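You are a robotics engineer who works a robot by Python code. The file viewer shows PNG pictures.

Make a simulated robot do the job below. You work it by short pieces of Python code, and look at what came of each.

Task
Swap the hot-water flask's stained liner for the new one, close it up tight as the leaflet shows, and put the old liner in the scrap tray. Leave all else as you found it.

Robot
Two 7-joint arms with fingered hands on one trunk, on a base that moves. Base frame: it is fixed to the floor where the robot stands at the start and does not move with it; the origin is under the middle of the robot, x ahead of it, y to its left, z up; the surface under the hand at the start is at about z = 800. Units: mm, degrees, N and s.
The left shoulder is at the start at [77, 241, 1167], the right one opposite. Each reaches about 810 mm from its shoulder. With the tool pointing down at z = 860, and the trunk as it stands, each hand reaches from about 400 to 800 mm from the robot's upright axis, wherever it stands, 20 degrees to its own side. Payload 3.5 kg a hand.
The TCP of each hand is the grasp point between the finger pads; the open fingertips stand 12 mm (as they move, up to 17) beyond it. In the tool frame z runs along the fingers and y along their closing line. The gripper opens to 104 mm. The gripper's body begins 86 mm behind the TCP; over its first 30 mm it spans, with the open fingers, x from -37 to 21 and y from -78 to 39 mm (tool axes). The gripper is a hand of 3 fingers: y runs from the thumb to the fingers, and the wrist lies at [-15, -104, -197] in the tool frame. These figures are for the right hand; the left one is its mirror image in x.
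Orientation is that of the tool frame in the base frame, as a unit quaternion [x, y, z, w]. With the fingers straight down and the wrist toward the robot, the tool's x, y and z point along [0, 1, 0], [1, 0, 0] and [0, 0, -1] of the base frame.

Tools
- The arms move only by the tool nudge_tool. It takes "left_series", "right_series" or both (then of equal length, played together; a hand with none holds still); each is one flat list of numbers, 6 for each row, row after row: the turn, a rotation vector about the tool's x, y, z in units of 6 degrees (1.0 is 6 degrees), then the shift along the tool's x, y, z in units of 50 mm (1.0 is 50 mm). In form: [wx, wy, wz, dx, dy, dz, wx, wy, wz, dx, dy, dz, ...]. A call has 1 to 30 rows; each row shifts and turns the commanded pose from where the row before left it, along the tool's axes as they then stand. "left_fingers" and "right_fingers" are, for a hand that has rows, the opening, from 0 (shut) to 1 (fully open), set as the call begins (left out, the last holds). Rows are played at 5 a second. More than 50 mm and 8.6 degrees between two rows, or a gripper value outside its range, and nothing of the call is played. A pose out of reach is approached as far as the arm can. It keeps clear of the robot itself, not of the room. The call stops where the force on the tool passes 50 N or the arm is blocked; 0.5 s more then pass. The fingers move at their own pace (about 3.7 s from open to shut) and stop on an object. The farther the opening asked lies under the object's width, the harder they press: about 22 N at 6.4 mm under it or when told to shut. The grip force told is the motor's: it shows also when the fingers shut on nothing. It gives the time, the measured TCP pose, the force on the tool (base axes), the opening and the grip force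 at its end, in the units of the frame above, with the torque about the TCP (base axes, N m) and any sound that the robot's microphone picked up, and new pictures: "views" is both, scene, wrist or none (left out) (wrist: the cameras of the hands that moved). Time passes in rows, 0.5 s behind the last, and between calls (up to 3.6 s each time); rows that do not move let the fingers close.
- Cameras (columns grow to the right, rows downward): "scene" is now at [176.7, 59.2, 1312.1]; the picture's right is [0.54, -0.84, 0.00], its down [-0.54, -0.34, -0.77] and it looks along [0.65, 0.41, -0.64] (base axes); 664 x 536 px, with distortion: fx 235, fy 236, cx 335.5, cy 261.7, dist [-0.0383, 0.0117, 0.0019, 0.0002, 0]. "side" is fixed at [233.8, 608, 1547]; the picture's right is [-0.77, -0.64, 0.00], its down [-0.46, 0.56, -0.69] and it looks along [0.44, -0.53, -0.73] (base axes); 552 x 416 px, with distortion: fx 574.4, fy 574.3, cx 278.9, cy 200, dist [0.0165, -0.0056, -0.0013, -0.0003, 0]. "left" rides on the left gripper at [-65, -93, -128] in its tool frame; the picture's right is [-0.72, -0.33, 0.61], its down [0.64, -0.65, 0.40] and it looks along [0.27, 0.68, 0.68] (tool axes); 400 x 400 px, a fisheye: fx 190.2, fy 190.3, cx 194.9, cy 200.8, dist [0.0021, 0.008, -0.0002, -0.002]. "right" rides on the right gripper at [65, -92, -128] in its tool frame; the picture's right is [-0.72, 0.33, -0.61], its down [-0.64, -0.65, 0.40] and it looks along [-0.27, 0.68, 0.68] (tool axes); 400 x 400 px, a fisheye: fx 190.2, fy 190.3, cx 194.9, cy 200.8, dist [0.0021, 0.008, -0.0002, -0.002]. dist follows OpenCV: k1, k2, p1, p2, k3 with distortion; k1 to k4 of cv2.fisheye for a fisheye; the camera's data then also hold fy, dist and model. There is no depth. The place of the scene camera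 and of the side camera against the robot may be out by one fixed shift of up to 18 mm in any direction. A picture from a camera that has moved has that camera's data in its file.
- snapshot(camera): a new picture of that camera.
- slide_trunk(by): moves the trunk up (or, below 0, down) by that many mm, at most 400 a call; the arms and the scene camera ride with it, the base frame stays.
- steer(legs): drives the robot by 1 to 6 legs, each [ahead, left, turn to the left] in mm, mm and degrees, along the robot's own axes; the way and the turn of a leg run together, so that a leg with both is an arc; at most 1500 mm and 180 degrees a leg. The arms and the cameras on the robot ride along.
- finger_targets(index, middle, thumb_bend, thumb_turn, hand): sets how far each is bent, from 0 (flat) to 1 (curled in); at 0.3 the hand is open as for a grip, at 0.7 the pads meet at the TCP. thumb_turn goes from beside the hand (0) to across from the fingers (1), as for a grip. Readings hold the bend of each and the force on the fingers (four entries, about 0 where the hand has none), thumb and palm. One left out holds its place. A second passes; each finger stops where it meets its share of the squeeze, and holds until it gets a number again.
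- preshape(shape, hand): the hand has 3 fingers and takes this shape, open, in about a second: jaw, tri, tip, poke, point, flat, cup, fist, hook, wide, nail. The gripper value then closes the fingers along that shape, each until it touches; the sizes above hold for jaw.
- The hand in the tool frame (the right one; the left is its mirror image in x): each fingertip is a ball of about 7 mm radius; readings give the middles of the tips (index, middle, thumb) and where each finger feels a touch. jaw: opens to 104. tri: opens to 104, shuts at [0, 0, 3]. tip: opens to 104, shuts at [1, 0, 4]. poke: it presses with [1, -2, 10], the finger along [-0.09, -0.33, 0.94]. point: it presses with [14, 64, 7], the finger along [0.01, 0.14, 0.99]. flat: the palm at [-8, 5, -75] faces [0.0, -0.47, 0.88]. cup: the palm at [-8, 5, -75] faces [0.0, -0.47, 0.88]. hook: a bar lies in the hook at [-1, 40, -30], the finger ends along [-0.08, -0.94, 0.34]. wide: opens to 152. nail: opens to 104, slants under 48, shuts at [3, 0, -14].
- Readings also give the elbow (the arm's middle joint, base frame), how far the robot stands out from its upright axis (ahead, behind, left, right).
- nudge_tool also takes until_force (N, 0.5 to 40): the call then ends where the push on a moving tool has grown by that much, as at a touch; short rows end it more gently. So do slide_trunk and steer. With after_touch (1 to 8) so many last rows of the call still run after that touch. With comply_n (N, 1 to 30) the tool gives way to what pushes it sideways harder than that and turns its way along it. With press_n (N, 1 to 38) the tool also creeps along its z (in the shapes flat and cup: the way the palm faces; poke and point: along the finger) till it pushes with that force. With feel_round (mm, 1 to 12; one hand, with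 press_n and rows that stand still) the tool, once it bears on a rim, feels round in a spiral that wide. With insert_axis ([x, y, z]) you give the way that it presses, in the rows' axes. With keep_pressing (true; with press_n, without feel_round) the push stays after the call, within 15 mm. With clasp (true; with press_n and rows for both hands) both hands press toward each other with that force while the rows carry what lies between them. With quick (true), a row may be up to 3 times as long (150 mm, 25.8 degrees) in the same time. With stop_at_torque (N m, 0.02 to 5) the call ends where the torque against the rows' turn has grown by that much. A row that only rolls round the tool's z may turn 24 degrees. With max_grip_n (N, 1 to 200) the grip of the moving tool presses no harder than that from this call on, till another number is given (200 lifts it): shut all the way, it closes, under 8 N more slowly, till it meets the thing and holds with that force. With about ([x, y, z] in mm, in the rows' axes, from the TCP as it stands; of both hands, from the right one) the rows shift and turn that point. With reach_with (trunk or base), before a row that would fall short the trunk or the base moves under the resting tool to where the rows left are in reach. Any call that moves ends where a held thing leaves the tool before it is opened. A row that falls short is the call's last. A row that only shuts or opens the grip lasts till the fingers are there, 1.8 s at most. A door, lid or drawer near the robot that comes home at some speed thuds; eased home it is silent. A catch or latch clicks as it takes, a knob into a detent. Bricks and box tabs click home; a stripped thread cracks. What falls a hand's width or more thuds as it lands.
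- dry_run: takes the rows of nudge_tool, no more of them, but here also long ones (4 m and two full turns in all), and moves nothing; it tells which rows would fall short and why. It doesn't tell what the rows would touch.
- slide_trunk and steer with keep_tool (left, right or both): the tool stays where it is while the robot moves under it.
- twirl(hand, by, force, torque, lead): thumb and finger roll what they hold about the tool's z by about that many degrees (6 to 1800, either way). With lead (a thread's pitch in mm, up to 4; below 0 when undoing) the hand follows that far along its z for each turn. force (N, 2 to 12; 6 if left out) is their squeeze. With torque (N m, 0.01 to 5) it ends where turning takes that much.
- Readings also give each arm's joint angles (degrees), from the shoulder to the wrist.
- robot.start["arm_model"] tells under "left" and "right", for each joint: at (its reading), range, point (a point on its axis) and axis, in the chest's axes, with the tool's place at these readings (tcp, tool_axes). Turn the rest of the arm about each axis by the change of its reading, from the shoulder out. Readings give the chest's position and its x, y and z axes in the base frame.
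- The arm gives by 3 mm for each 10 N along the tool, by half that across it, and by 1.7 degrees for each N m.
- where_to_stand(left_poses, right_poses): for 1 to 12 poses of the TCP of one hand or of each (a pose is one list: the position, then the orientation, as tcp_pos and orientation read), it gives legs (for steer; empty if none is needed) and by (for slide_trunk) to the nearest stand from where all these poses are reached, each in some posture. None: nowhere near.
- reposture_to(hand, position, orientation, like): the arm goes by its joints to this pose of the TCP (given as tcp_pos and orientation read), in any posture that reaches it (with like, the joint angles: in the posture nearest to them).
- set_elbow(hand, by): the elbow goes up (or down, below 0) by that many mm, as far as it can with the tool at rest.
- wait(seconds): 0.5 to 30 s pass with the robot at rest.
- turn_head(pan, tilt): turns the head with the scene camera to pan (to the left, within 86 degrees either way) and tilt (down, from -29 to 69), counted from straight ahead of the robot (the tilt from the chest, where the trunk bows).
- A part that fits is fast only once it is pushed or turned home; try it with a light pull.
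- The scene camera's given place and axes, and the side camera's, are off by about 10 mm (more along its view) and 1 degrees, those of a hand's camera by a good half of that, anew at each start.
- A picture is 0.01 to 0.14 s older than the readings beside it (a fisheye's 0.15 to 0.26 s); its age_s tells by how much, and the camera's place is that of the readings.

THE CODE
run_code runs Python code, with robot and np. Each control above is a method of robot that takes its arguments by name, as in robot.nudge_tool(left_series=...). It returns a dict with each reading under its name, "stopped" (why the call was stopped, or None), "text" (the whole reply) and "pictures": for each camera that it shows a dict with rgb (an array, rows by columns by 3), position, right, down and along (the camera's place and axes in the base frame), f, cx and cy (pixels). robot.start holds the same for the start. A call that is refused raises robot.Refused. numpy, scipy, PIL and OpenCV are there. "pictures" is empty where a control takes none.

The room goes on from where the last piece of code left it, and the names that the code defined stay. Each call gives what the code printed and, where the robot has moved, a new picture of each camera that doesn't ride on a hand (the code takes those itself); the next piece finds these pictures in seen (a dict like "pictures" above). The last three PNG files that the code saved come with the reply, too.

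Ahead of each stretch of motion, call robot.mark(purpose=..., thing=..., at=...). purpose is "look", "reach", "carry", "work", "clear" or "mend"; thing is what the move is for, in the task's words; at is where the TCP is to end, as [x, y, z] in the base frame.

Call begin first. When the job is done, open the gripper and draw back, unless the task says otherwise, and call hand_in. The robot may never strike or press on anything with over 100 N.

Request:
begin()

```text
The code runs in /workdir/runs/start0.
t: 0.0
left_tcp_pos: [383.1, 410.0, 1092.5]
left_orientation: [0.708, 0.707, 0.0, 0.0]
left_ft_force: [-0.4, -0.6, -0.2]
left_torque: [0.03, 0.02, 0.01]
left_grip_width: 103.3
left_finger_force: 0.0
left_shape: jaw
left_bend: [0.3, 0.3, 0.3, 0.97]
left_finger forces: [0.1, 0.0, 0.0, 0.0, 0.0, 0.0]
left_fingertips: [[-6.1, 58.5, 3.2], [10.8, 58.9, 4.3], [0.4, -58.6, 2.2]]
left_joint angles: [22.8, 69.0, 30.6, 129.6, 78.4, -106.5, 28.3]
left_elbow: [121.9, 526.8, 1082.0]
right_tcp_pos: [509.4, 54.5, 1130.6]
right_orientation: [0.707, 0.707, 0.0, 0.0]
right_ft_force: [-0.1, 0.1, 0.0]
right_torque: [-0.02, -0.03, 0.04]
right_grip_width: 103.8
right_finger_force: 0.0
right_shape: jaw
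right_bend: [0.3, 0.3, 0.3, 0.97]
right_finger forces: [0.1, 0.0, 0.0, 0.1, 0.0, 0.0]
right_fingertips: [[6.2, 57.7, 2.2], [-11.0, 59.2, 3.3], [0.6, -59.7, 1.7]]
right_joint angles: [101.0, -2.3, -60.5, 87.0, 49.7, -113.1, 71.2]
right_elbow: [376.5, -202.8, 1192.6]
trunk travel left (down, up): [-264.0, 490.0]
robot x, y, heading: [2.0, 0.6, 0.0]
stands out: [586.0, 240.0, 600.0, 302.0]
chest position: [57.2, 0.7, 1170.4]
chest axes: [[0.9874, 0.0, -0.1582], [0.0, 1.0, 0.0], [0.1582, 0.0, 0.9874]]
head pan, tilt: [32.4, 39.9]
at 0 s; pictures: scene, side
```

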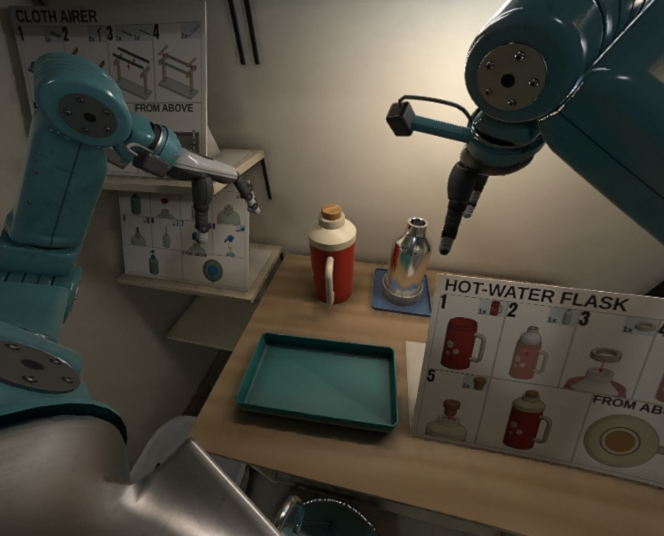

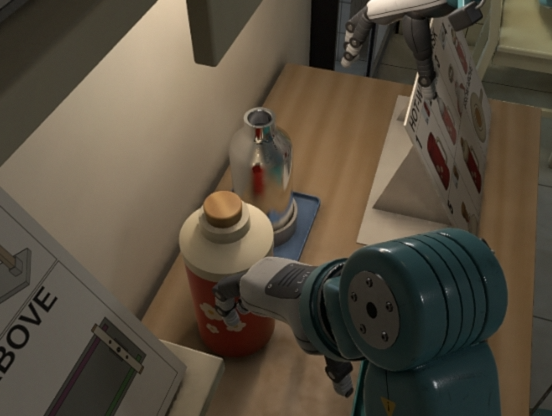

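```python
from PIL import Image
import cv2, os
print(robot.start.keys())
print(robot.start['arm_model'])
def save(p,name,scale=2,box=None):
    im=Image.fromarray(p['rgb'] if isinstance(p,dict) else p)
    if box: im=im.crop(box)
    im=im.resize((int(im.width*scale),int(im.height*scale)),Image.LANCZOS)
    im.save(name)
P0=robot.start['pictures']
for k,v in P0.items(): print(k,{a:b for a,b in v.items() if a!='rgb'})
save(P0['scene'],'a.png',4,(400,260,664,500))
save(P0['scene'],'b.png',5,(280,180,460,340))
save(P0['side'],'c.png',3.5,(150,80,400,380))
```

```text
dict_keys(['stopped', 'text', 't', 'left_tcp_pos', 'left_orientation', 'left_ft_force', 'left_torque', 'left_grip_width', 'left_finger_force', 'left_shape', 'left_bend', 'left_finger forces', 'left_fingertips', 'left_joint angles', 'left_elbow', 'right_tcp_pos', 'right_orientation', 'right_ft_force', 'right_torque', 'right_grip_width', 'right_finger_force', 'right_shape', 'right_bend', 'right_finger forces', 'right_fingertips', 'right_joint angles', 'right_elbow', 'trunk travel left (down, up)', 'robot x, y, heading', 'stands out', 'chest position', 'chest axes', 'head pan, tilt', 'pictures', 'arm_model'])
{'left': {'at': [22.82, 69.03, 30.6, 129.56, 78.45, -106.48, 28.27], 'range': [[-66.0, 170.0], [-23.0, 147.0], [-147.0, 147.0], [2.0, 144.0], [-164.0, 164.0], [-115.0, 115.0], [-172.0, 172.0]], 'point': [[20.0, 173.5, 0.0], [20.0, 240.5, 0.0], [32.6, 325.0, -29.8], [79.4, 527.4, -77.3], [127.5, 510.9, 1.3], [199.7, 424.9, 153.7], [239.3, 424.9, 115.6]], 'axis': [[0.0, -1.0, 0.0], [0.9217, 0.0, 0.3878], [-0.1388, -0.9338, 0.3298], [0.7809, -0.308, -0.5434], [-0.3812, 0.4543, -0.8052], [-0.3285, -0.8807, -0.3413], [-0.7206, 0.0, 0.6934]], 'slides': [False, False, False, False, False, False, False], 'tcp': [334.0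, 409.8, -24.5], 'tool_axes': [[0.0001, 1.0, 0.0], [0.9874, -0.0001, 0.1582], [0.1582, 0.0, -0.9874]]}, 'right': {'at': [101.02, -2.31, -60.52, 87.05, 49.67, -113.15, 71.24], 'range': [[-66.0, 170.0], [-23.0, 147.0], [-147.0, 147.0], [2.0, 144.0], [-164.0, 164.0], [-115.0, 115.0], [-172.0, 172.0]], 'point': [[20.0, -173.5, 0.0], [20.0, -240.5, 0.0], [108.7, -236.9, 17.3], [312.1, -203.4, 71.3], [333.5, -125.9, 119.3], [318.8, 38.9, 211.2], [358.4, 38.9, 173.1]], 'axis': [[0.0, -1.0, 0.0], [0.1911, 0.0, -0.9816], [0.9808, 0.0404, 0.1909], [-0.1469, -0.4917, 0.8583], [-0.0778, 0.8708, 0.4855], [0.6566, -0.3217, 0.6822], [0.7204, -0.0004, -0.6936]], 'slides': [False, False, False, False, False, False, False], 'tcp': [453.1, 53.9, 32.9], 'tool_axes': [[0.0003, 1.0, -0.0003], [0.9875, -0.0003, 0.1579], [0.1579, -0.0003, -0.9875]]}}
scene {'position': array([ 176.7,   59.2, 1312.1]), 'right': array([ 0.5358, -0.8443,  0.    ]), 'down': array([-0.5419, -0.3439, -0.7669]), 'along': array([ 0.6475,  0.4109, -0.6418]), 'f': 235.0, 'cx': 335.5, 'cy': 261.7, 'fy': 236.0, 'dist': array([-0.0383,  0.0117,  0.0019,  0.0002,  0.    ]), 'model': 'radial', 'age_s': 0.04}
right {'position': array([ 417.6,  118.6, 1259.7]), 'right': array([ 0.3265, -0.7185,  0.6142]), 'down': array([-0.6531, -0.6413, -0.4029]), 'along': array([ 0.6834, -0.2696, -0.6785]), 'f': 190.2, 'cx': 194.9, 'cy': 200.8, 'fy': 190.3, 'dist': array([ 0.0021,  0.008 , -0.0002, -0.002 ]), 'model': 'fisheye', 'age_s': 0.222}
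left {'position': array([ 291.5,  344.4, 1220.6]), 'right': array([-0.3266, -0.7199, -0.6124]), 'down': array([-0.6531,  0.6403, -0.4044]), 'along': array([ 0.6833,  0.2679, -0.6793]), 'f': 190.2, 'cx': 194.9, 'cy': 200.8, 'fy': 190.3, 'dist': array([ 0.0021,  0.008 , -0.0002, -0.002 ]), 'model': 'fisheye', 'age_s': 0.204}
side {'position': array([ 233.8,  608. , 1547. ]), 'right': array([-0.7722, -0.6354,  0.    ]), 'down': array([-0.4627,  0.5624, -0.6853]), 'along': array([ 0.4354, -0.5292, -0.7283]), 'f': 574.4, 'cx': 278.9, 'cy': 200.0, 'fy': 574.3, 'dist': array([ 0.0165, -0.0056, -0.0013, -0.0003,  0.    ]), 'model': 'radial', 'age_s': 0.044}
at 0 s; pictures: a.png, b.png, c.png
```

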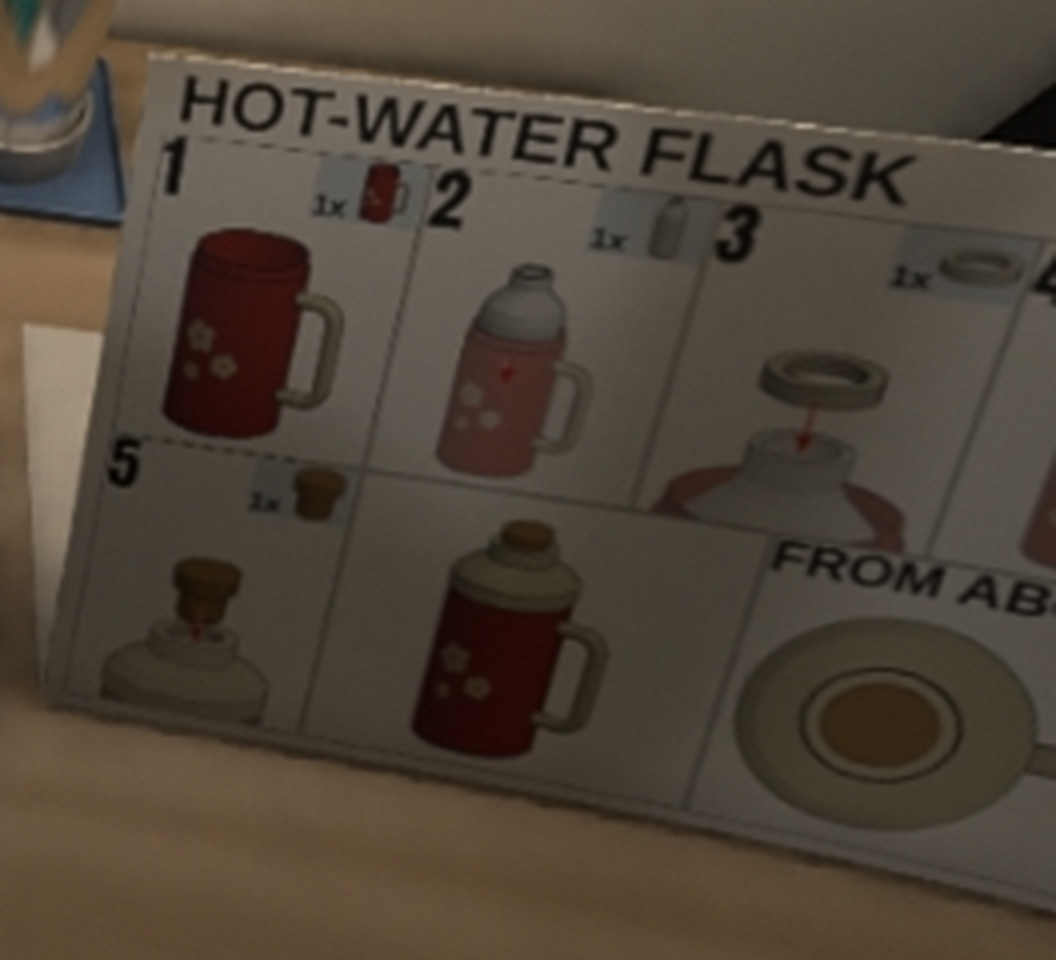

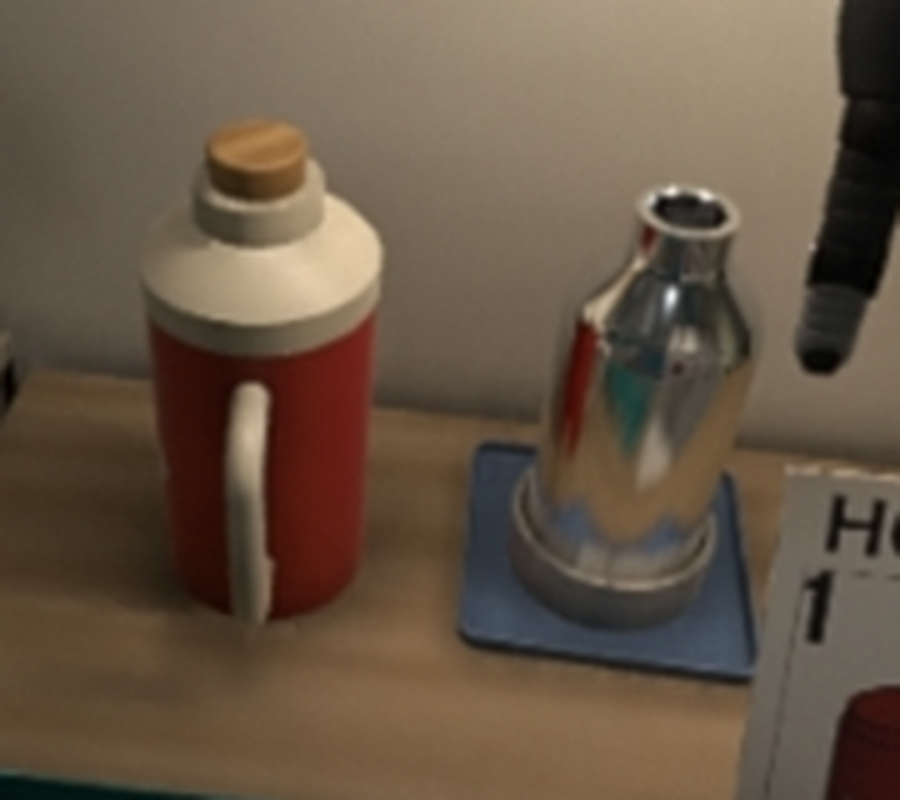

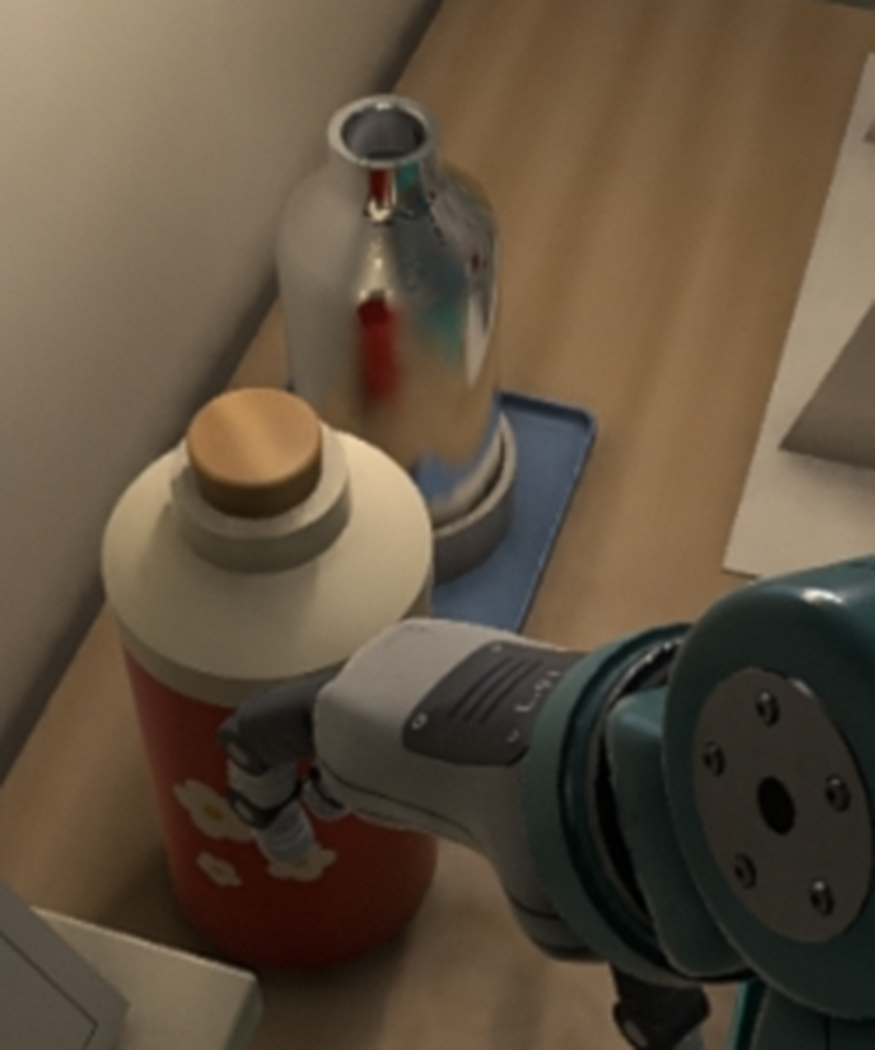

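```python
def gam(a,g=0.6):
    return (255*(a/255.)**g).astype(np.uint8)
save(gam(P0['left']['rgb']),'a.png',2.5)
save(gam(P0['right']['rgb']),'b.png',2.5)
save(gam(P0['scene']['rgb']),'c.png',2)
```

```text
at 0 s; pictures: a.png, b.png, c.png
```

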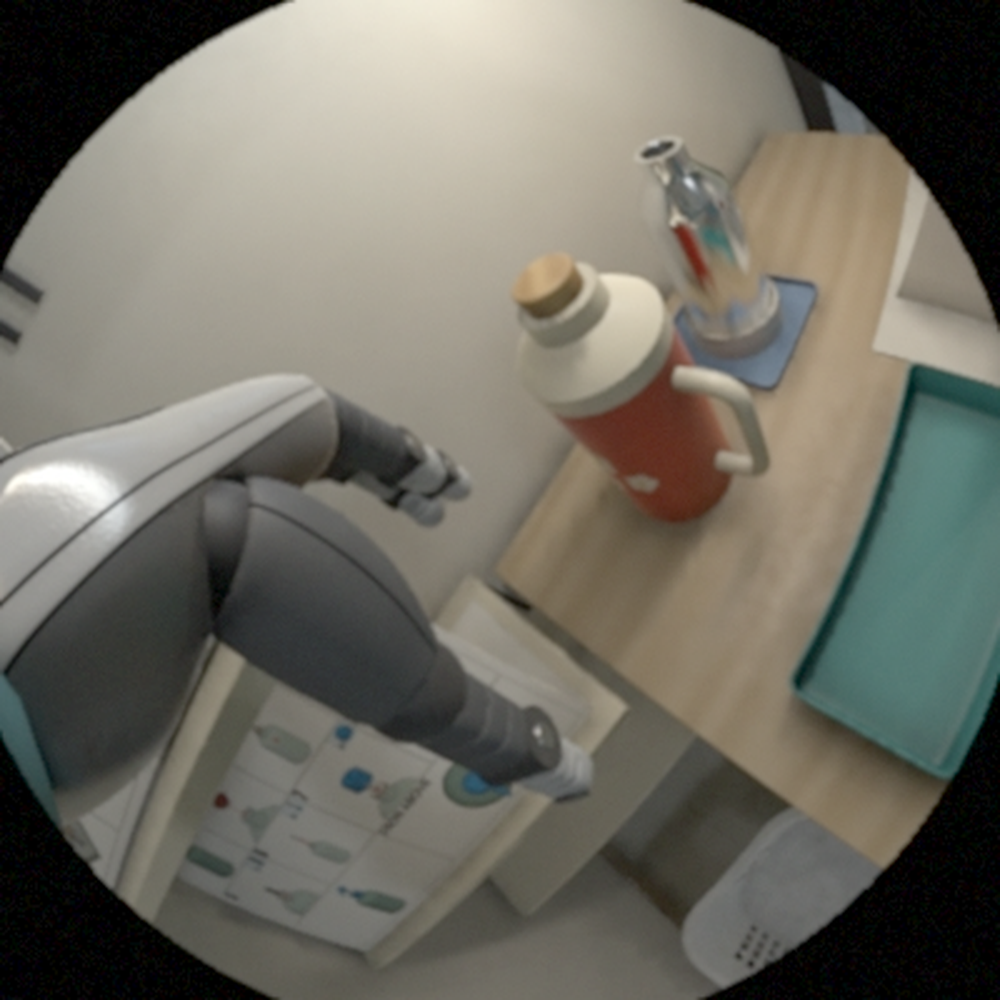

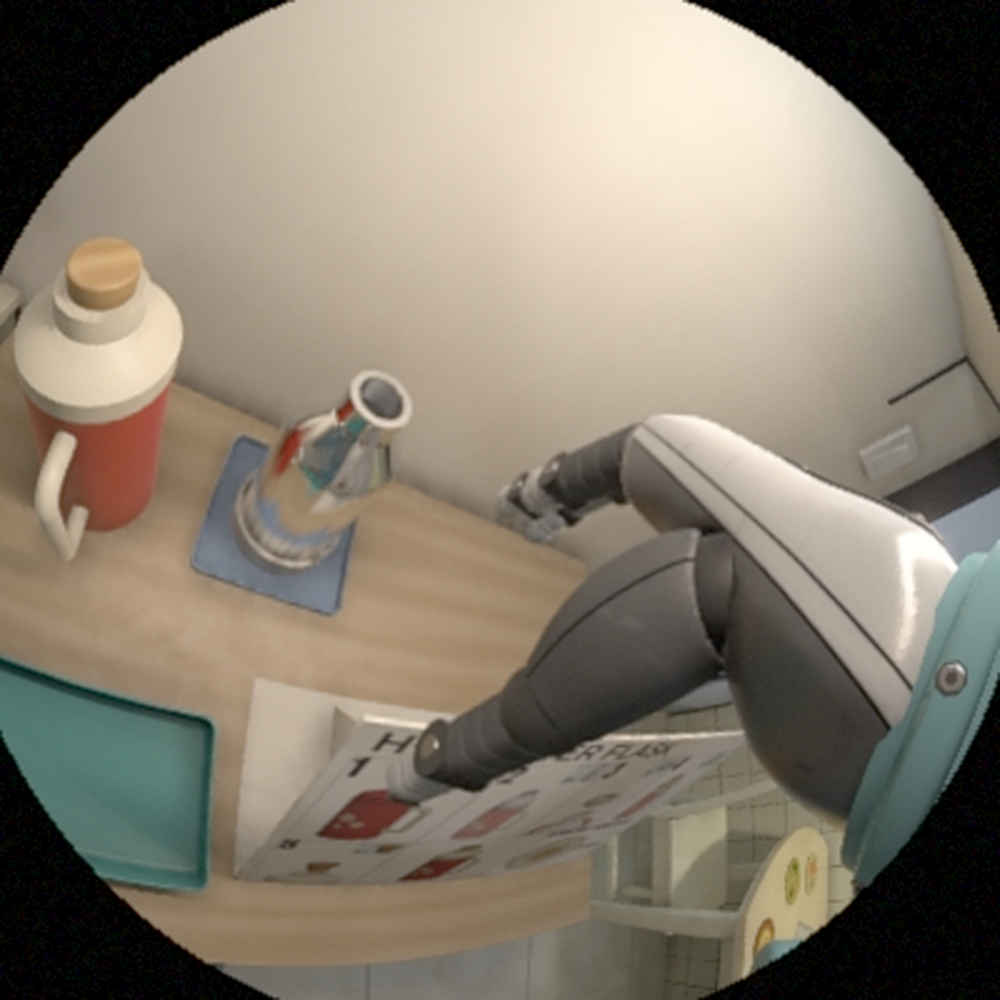

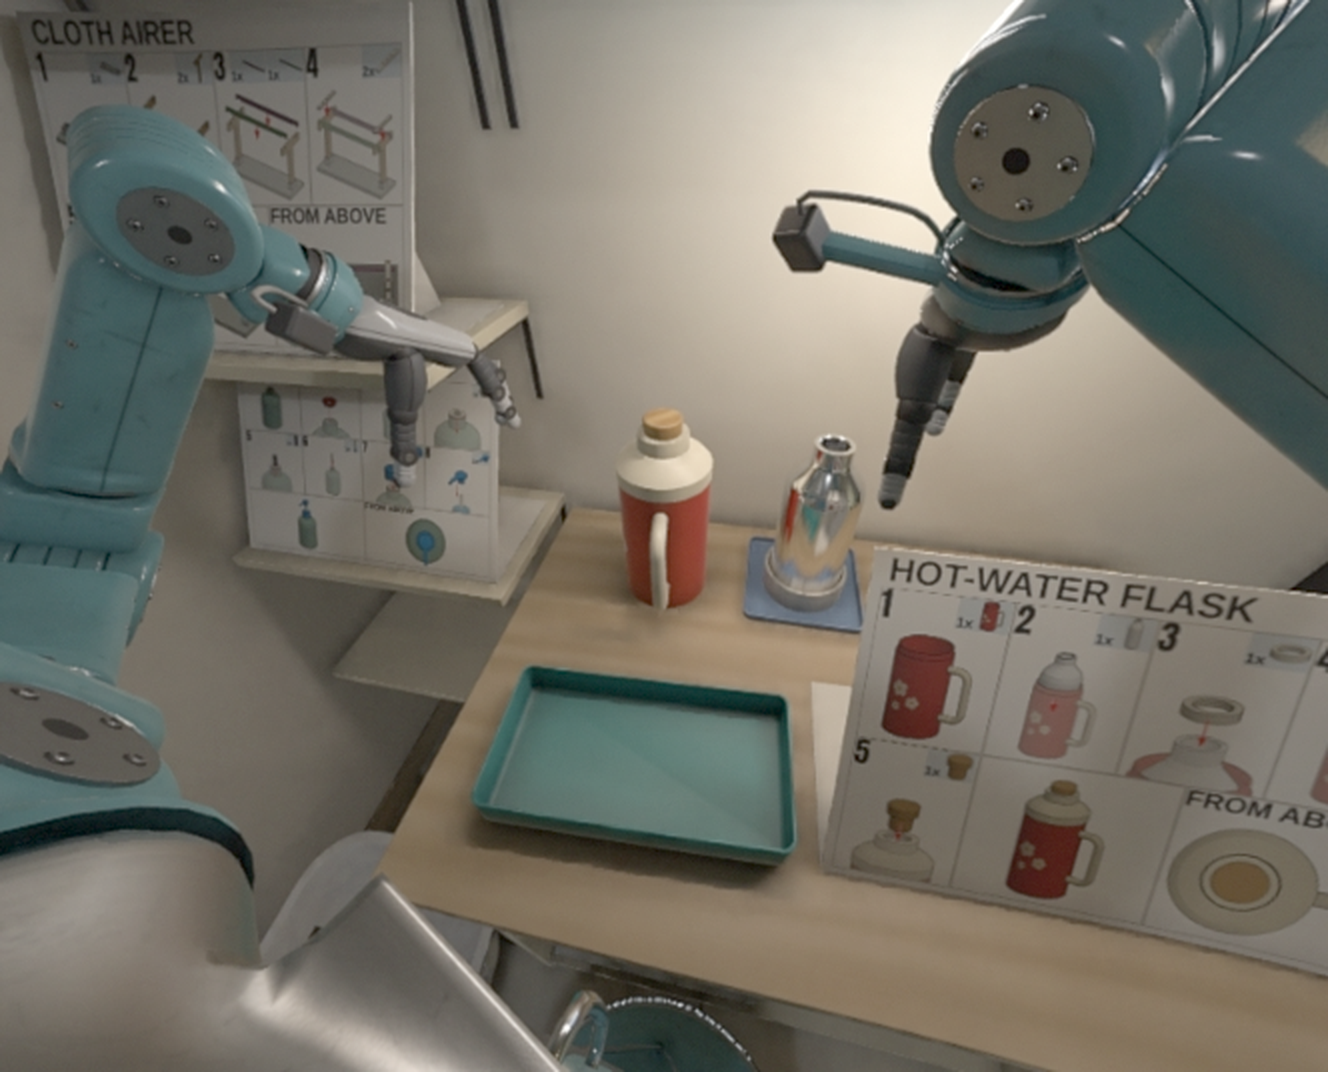

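```python
robot.mark(purpose="look",thing="leaflet",at=[509,54,1130])
r=robot.turn_head(pan=0,tilt=42)
print(r['text'])
P1=r['pictures']['scene']
save(gam(P1['rgb']),'a.png',2)
```

```text
t: 1.4
left_tcp_pos: [383.1, 410.0, 1092.5]
left_orientation: [0.708, 0.707, 0.0, 0.0]
left_ft_force: [0.4, 0.1, -0.3]
left_torque: [-0.03, -0.01, -0.01]
left_grip_width: 103.3
left_finger_force: 0.1
left_shape: jaw
left_bend: [0.3, 0.3, 0.3, 0.97]
left_finger forces: [0.0, 0.0, 0.1, 0.0, 0.1, 0.1]
left_fingertips: [[-6.1, 58.5, 3.2], [10.8, 58.9, 4.3], [0.4, -58.6, 2.2]]
left_joint angles: [22.8, 69.0, 30.6, 129.6, 78.4, -106.5, 28.3]
left_elbow: [121.9, 526.8, 1082.0]
right_tcp_pos: [509.4, 54.5, 1130.6]
right_orientation: [0.707, 0.707, 0.0, 0.0]
right_ft_force: [-0.5, 0.2, 0.2]
right_torque: [0.03, -0.01, 0.02]
right_grip_width: 103.8
right_finger_force: 0.0
right_shape: jaw
right_bend: [0.3, 0.3, 0.3, 0.97]
right_finger forces: [0.0, 0.0, 0.1, 0.0, 0.0, 0.0]
right_fingertips: [[6.2, 57.7, 2.2], [-11.0, 59.2, 3.3], [0.6, -59.7, 1.7]]
right_joint angles: [101.0, -2.3, -60.5, 87.0, 49.7, -113.1, 71.2]
right_elbow: [376.5, -202.8, 1192.6]
trunk travel left (down, up): [-264.0, 490.0]
robot x, y, heading: [2.0, 0.6, 0.0]
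stands out: [586.0, 240.0, 600.0, 302.0]
chest position: [57.2, 0.7, 1170.4]
chest axes: [[0.9874, 0.0, -0.1582], [0.0, 1.0, 0.0], [0.1582, 0.0, 0.9874]]
head pan, tilt: [0.0, 42.0]
at 1 s; pictures: scene, side, a.png
```

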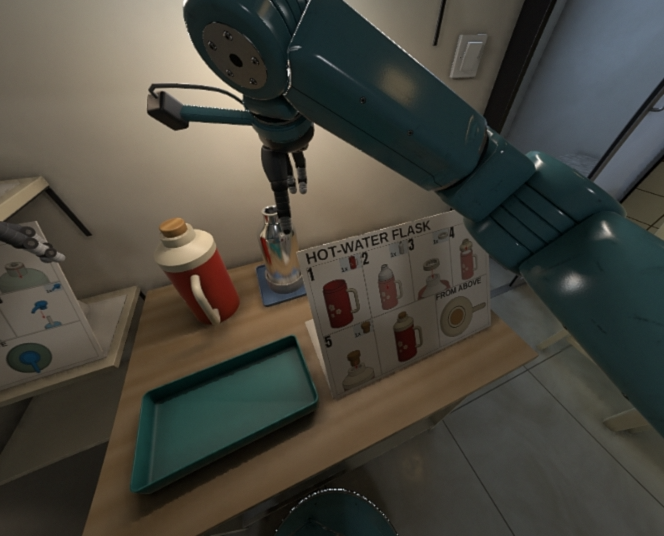

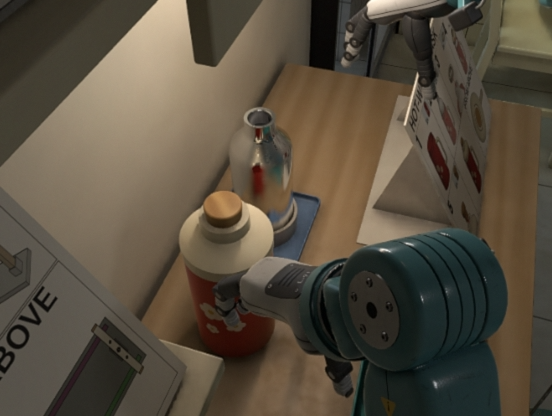

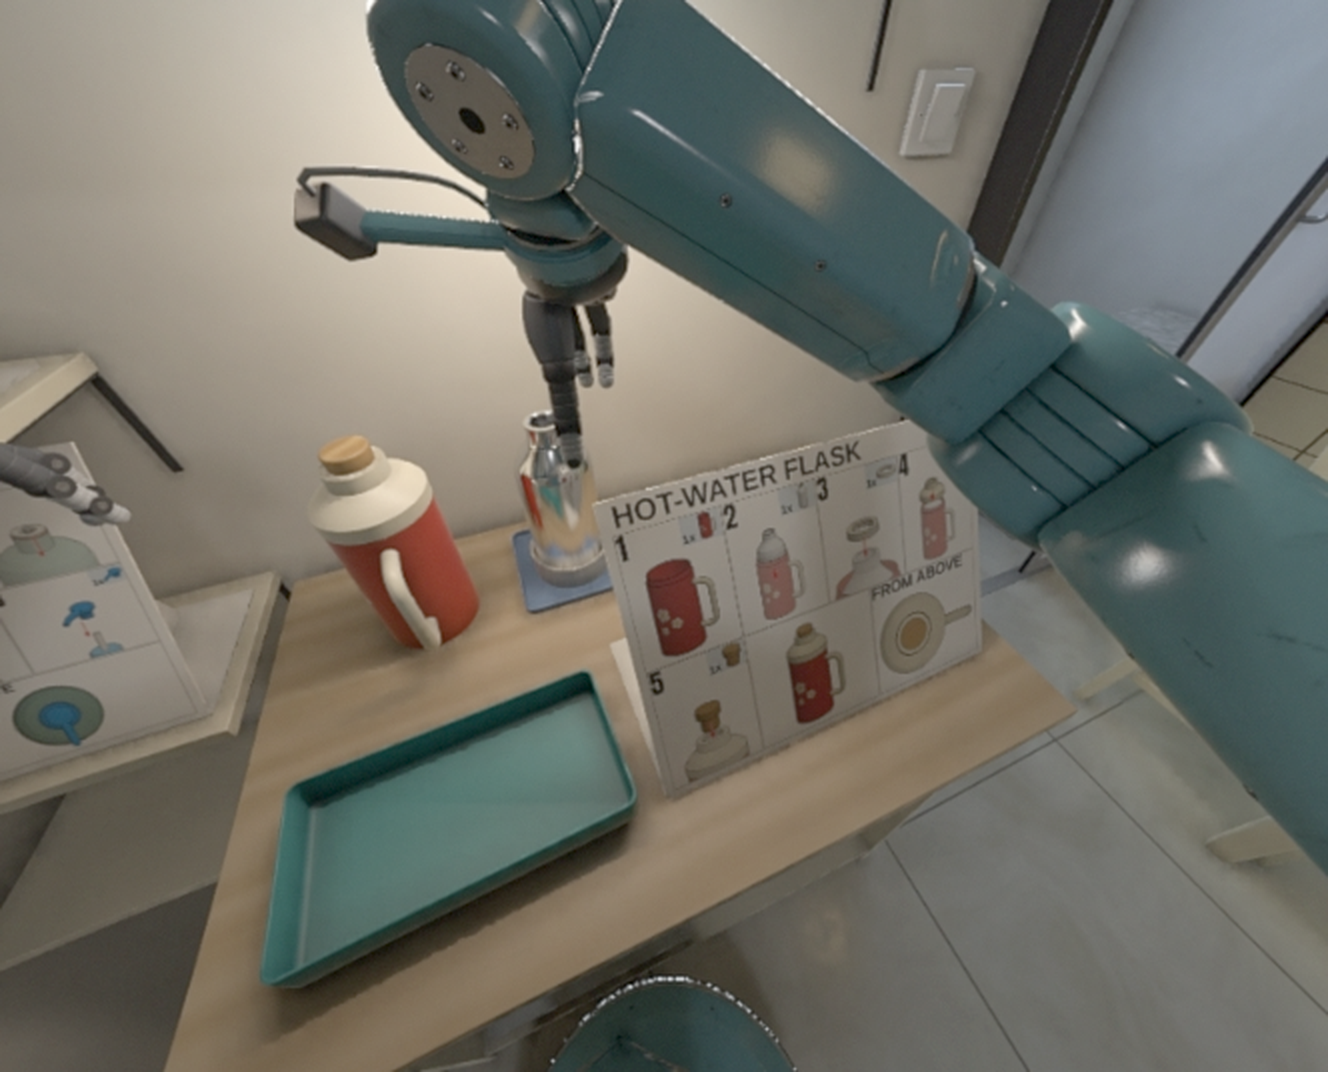

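```python
def avg(cam,n=6):
    ps=[robot.snapshot(camera=cam)['pictures'][cam] for i in range(n)]
    p=dict(ps[0]); p['rgb']=np.mean([q['rgb'].astype(float) for q in ps],axis=0).round().astype(np.uint8)
    return p
P1=avg('scene')
print({a:b for a,b in P1.items() if a!='rgb'})
save(gam(P1['rgb']),'a.png',10,(400,200,500,300))
R0=avg('right')
save(gam(R0['rgb']),'b.png',8,(190,280,320,360))
S0=avg('side')
save(gam(S0['rgb']),'c.png',5,(390,0,510,240))
```

```text
{'position': array([ 191.7,   -0. , 1308.1]), 'right': array([ 2.e-04, -1.e+00,  0.e+00]), 'down': array([-6.693e-01, -1.000e-04, -7.430e-01]), 'along': array([ 7.430e-01,  2.000e-04, -6.693e-01]), 'f': 235.0, 'cx': 335.5, 'cy': 261.7, 'fy': 236.0, 'dist': array([-0.0383,  0.0117,  0.0019,  0.0002,  0.    ]), 'model': 'radial', 'age_s': 0.053}
at 1 s; pictures: a.png, b.png, c.png
```

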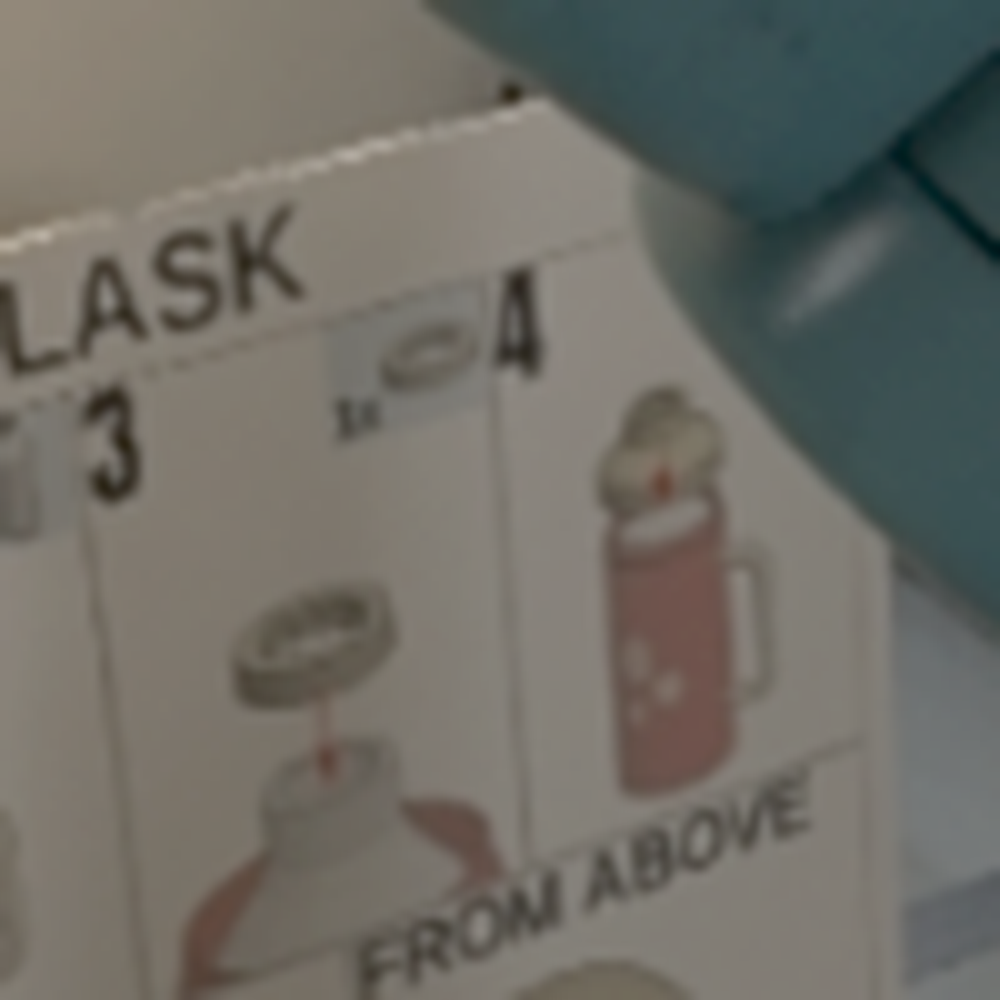

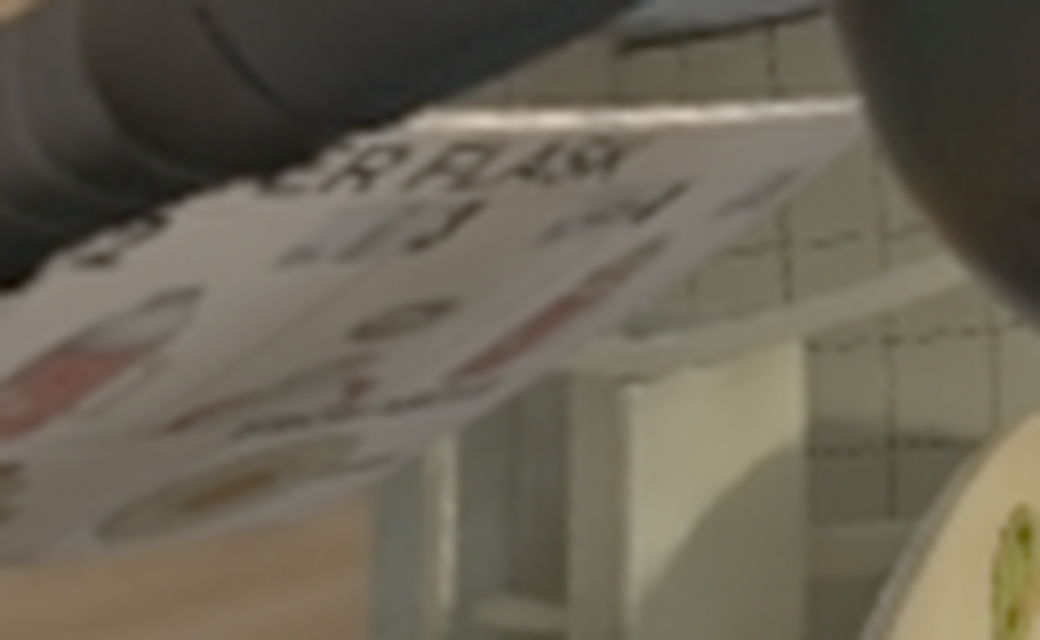

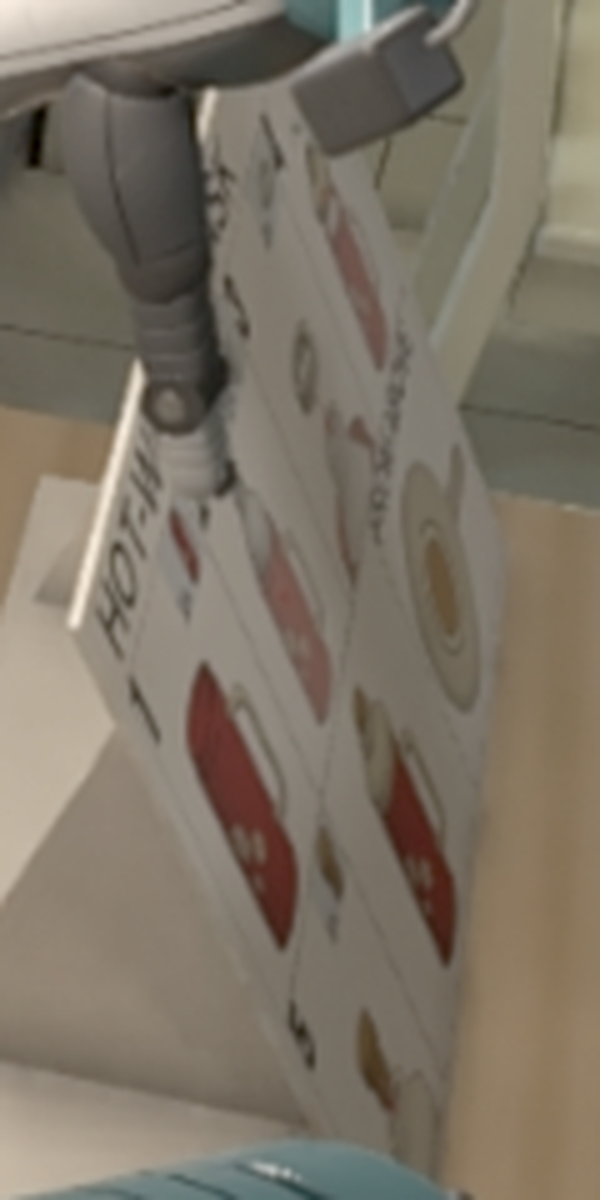

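```python
from scipy.spatial.transform import Rotation as Rot
from scipy.optimize import least_squares
np.set_printoptions(precision=1,suppress=True)
def Kof(p): return np.array([[p['f'],0,p['cx']],[0,p['fy'],p['cy']],[0,0,1.]])
def Rof(p): return np.array([p['right'],p['down'],p['along']],float)
def ray(p,uv):
    pt=np.array([[uv]],float)
    if p['model']=='fisheye': n=cv2.fisheye.undistortPoints(pt,Kof(p),np.array(p['dist'],float))[0,0]
    else: n=cv2.undistortPointsIter(pt,Kof(p),np.array(p['dist'],float),None,None,(3,100,1e-9))[0,0]
    d=Rof(p).T@np.array([n[0],n[1],1.]); return np.array(p['position'],float),d/np.linalg.norm(d)
def proj(p,X):
    X=np.atleast_2d(np.array(X,float)); c=(X-p['position'])@Rof(p).T
    k=p['dist']
    if p['model']=='fisheye':
        r=np.hypot(c[:,0],c[:,1])+1e-12; th=np.arctan2(r,c[:,2]); td=th*(1+k[0]*th**2+k[1]*th**4+k[2]*th**6+k[3]*th**8)
        x=c[:,0]/r*td;y=c[:,1]/r*td
    else:
        a=c[:,0]/c[:,2];b=c[:,1]/c[:,2];r2=a*a+b*b;s=1+k[0]*r2+k[1]*r2**2+k[4]*r2**3
        x=a*s+2*k[2]*a*b+k[3]*(r2+2*a*a);y=b*s+k[2]*(r2+2*b*b)+2*k[3]*a*b
    return np.stack([p['f']*x+p['cx'],p['fy']*y+p['cy']],1)
def onz(p,uv,z):
    o,d=ray(p,uv); return o+d*(z-o[2])/d[2]
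def tri(obs):
    A=np.zeros((3,3));b=np.zeros(3);rs=[ray(p,uv) for p,uv in obs]
    for o,d in rs:
        M=np.eye(3)-np.outer(d,d);A+=M;b+=M@o
    X=np.linalg.solve(A,b)
    return X,[round(float(np.linalg.norm(np.cross(X-o,d))),1) for o,d in rs]
def px(x,y,s,box=(0,0)): return ((x+.5)/s-.5+box[0],(y+.5)/s-.5+box[1])
L0=avg('left'); C0=P0['scene']
print('cork',tri([(C0,px(257,146,5,(280,180))),(S0,px(254,437,3.5,(150,80))),(L0,px(545,278,2.5)),(R0,px(104,265,2.5)),(P1,px(344,447,2))]))
print('mouth',tri([(C0,px(689,210,5,(280,180))),(S0,px(383,131,3.5,(150,80))),(L0,px(660,150,2.5)),(R0,px(381,399,2.5))]))
print('tray FR',tri([(C0,px(788,696,2)),(P1,px(588,673,2)),(R0,px(213,720,2.5)),(L0,px(912,365,2.5))]))
print('tray FL',tri([(C0,px(526,667,2)),(P1,px(288,789,2)),(L0,px(795,688,2.5))]))
print('tray NL',tri([(C0,px(474,805,2)),(P1,px(264,981,2)),(L0,px(948,775,2.5))]))
print('tray NR',tri([(C0,px(794,852,2)),(P1,px(635,805,2)),(R0,px(206,888,2.5))]))
print('table FL',tri([(C0,px(570,509,2)),(P1,px(294,583,2)),(L0,px(495,568,2.5))]))
print('table FR',tri([(S0,(286,64)),(L0,px(768,132,2.5))]))
print('leaflet base corner',tri([(C0,px(811,682,2)),(P1,px(611,642,2)),(L0,px(874,347,2.5)),(R0,px(256,679,2.5)),(S0,px(723,569,3.5,(150,80)))]))
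print('leaflet top left',tri([(C0,px(875,547,2)),(P1,px(595,502,2)),(S0,px(72,625,5,(390,0)))]))
print('leaflet bot left',tri([(C0,px(822,868,2)),(P1,px(669,797,2)),(R0,px(236,877,2.5))]))
print('blue NL',tri([(C0,px(744,615,2)),(P1,px(528,612,2)),(R0,px(192,566,2.5)),(L0,px(773,388,2.5))]))
print('blue NR',tri([(S0,px(597,415,3.5,(150,80))),(R0,px(337,613,2.5)),(L0,px(817,283,2.5))]))
print('blue FL',tri([(C0,px(750,538,2)),(P1,px(513,534,2)),(R0,px(239,437,2.5))]))
print('shelf low corner',tri([(C0,px(503,592,2)),(P1,px(232,728,2)),(L0,px(627,708,2.5))]))
print('shelf low back',tri([(C0,px(565,494,2)),(P1,px(277,572,2)),(L0,px(472,575,2.5))]))
print('shelf up back',tri([(C0,px(527,301,2)),(P1,px(84,353,2))]))
for n,uv in [('NR',px(1075,712,2)),('N',px(410,1070,2)),('L',px(168,1070,2))]: print(n,onz(P1,uv,800))
print('leaflet BR',onz(P1,px(982,654,2),800))
```

```text
cork (array([ 558.1,  306.2, 1071.6]), [7.9, 5.2, 4.1, 9.2, 2.4])
mouth (array([ 645.8,  139.3, 1047.9]), [9.8, 7.2, 5.2, 10.5])
tray FR (array([444.8,  89.4, 872.3]), [9.4, 4.2, 5.7, 9.5])
tray FL (array([329.6, 341.3, 871.3]), [6.3, 8.5, 11.2])
tray NL (array([210. , 286.7, 865.4]), [3.7, 8.2, 11.2])
tray NR (array([324. ,  32.8, 881.5]), [6.5, 3.3, 3.9])
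table FL (array([611.8, 532.1, 819.6]), [6.7, 5.9, 2.7])
table FR (array([ 937.4, -274.3,  802.7]), [1.3, 1.3])
leaflet base corner (array([503.6,  75.4, 832.9]), [8.2, 7.6, 8.4, 9.1, 6.8])
leaflet top left (array([ 474.9,   63.6, 1076.1]), [4.8, 3.9, 1.4])
leaflet bot left (array([338.1,   6.8, 849.2]), [7.0, 4.5, 2.6])
blue NL (array([544.2, 179.7, 839.6]), [8.4, 5.2, 8.4, 7.6])
blue NR (array([605.8,  36.3, 825.4]), [6.1, 4.6, 1.6])
blue FL (array([655.2, 221.4, 871.1]), [9.7, 5.3, 4.5])
shelf low corner (array([398.4, 461.2, 844.2]), [12.2, 11.0, 12.6])
shelf low back (array([625.3, 559.4, 827.5]), [7.9, 5.0, 7.3])
shelf up back (array([ 659.1,  606.4, 1129.5]), [3.6, 3.6])
NR [ 438.2 -459.9  800. ]
N [175.1 187.6 800. ]
L [177.9 359.8 800. ]
leaflet BR [ 514.2 -388.8  800. ]
at 1 s; pictures: none, as the robot has not moved
```

```python
robot.mark(purpose="look",thing="room above the flask",at=[509,54,1130])
r=robot.turn_head(pan=35,tilt=10)
P2=avg('scene')
print({a:b for a,b in P2.items() if a!='rgb'})
save(gam(P2['rgb']),'a.png',2)
save(gam(S0['rgb']),'b.png',2)
```

```text
{'position': array([ 186.5,   71.8, 1374.9]), 'right': array([ 0.6, -0.8,  0. ]), 'down': array([-0.1, -0.1, -1. ]), 'along': array([ 0.8,  0.6, -0.2]), 'f': 235.0, 'cx': 335.5, 'cy': 261.7, 'fy': 236.0, 'dist': array([-0.,  0.,  0.,  0.,  0.]), 'model': 'radial', 'age_s': 0.029}
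at 3 s; pictures: scene, side, a.png, b.png
```

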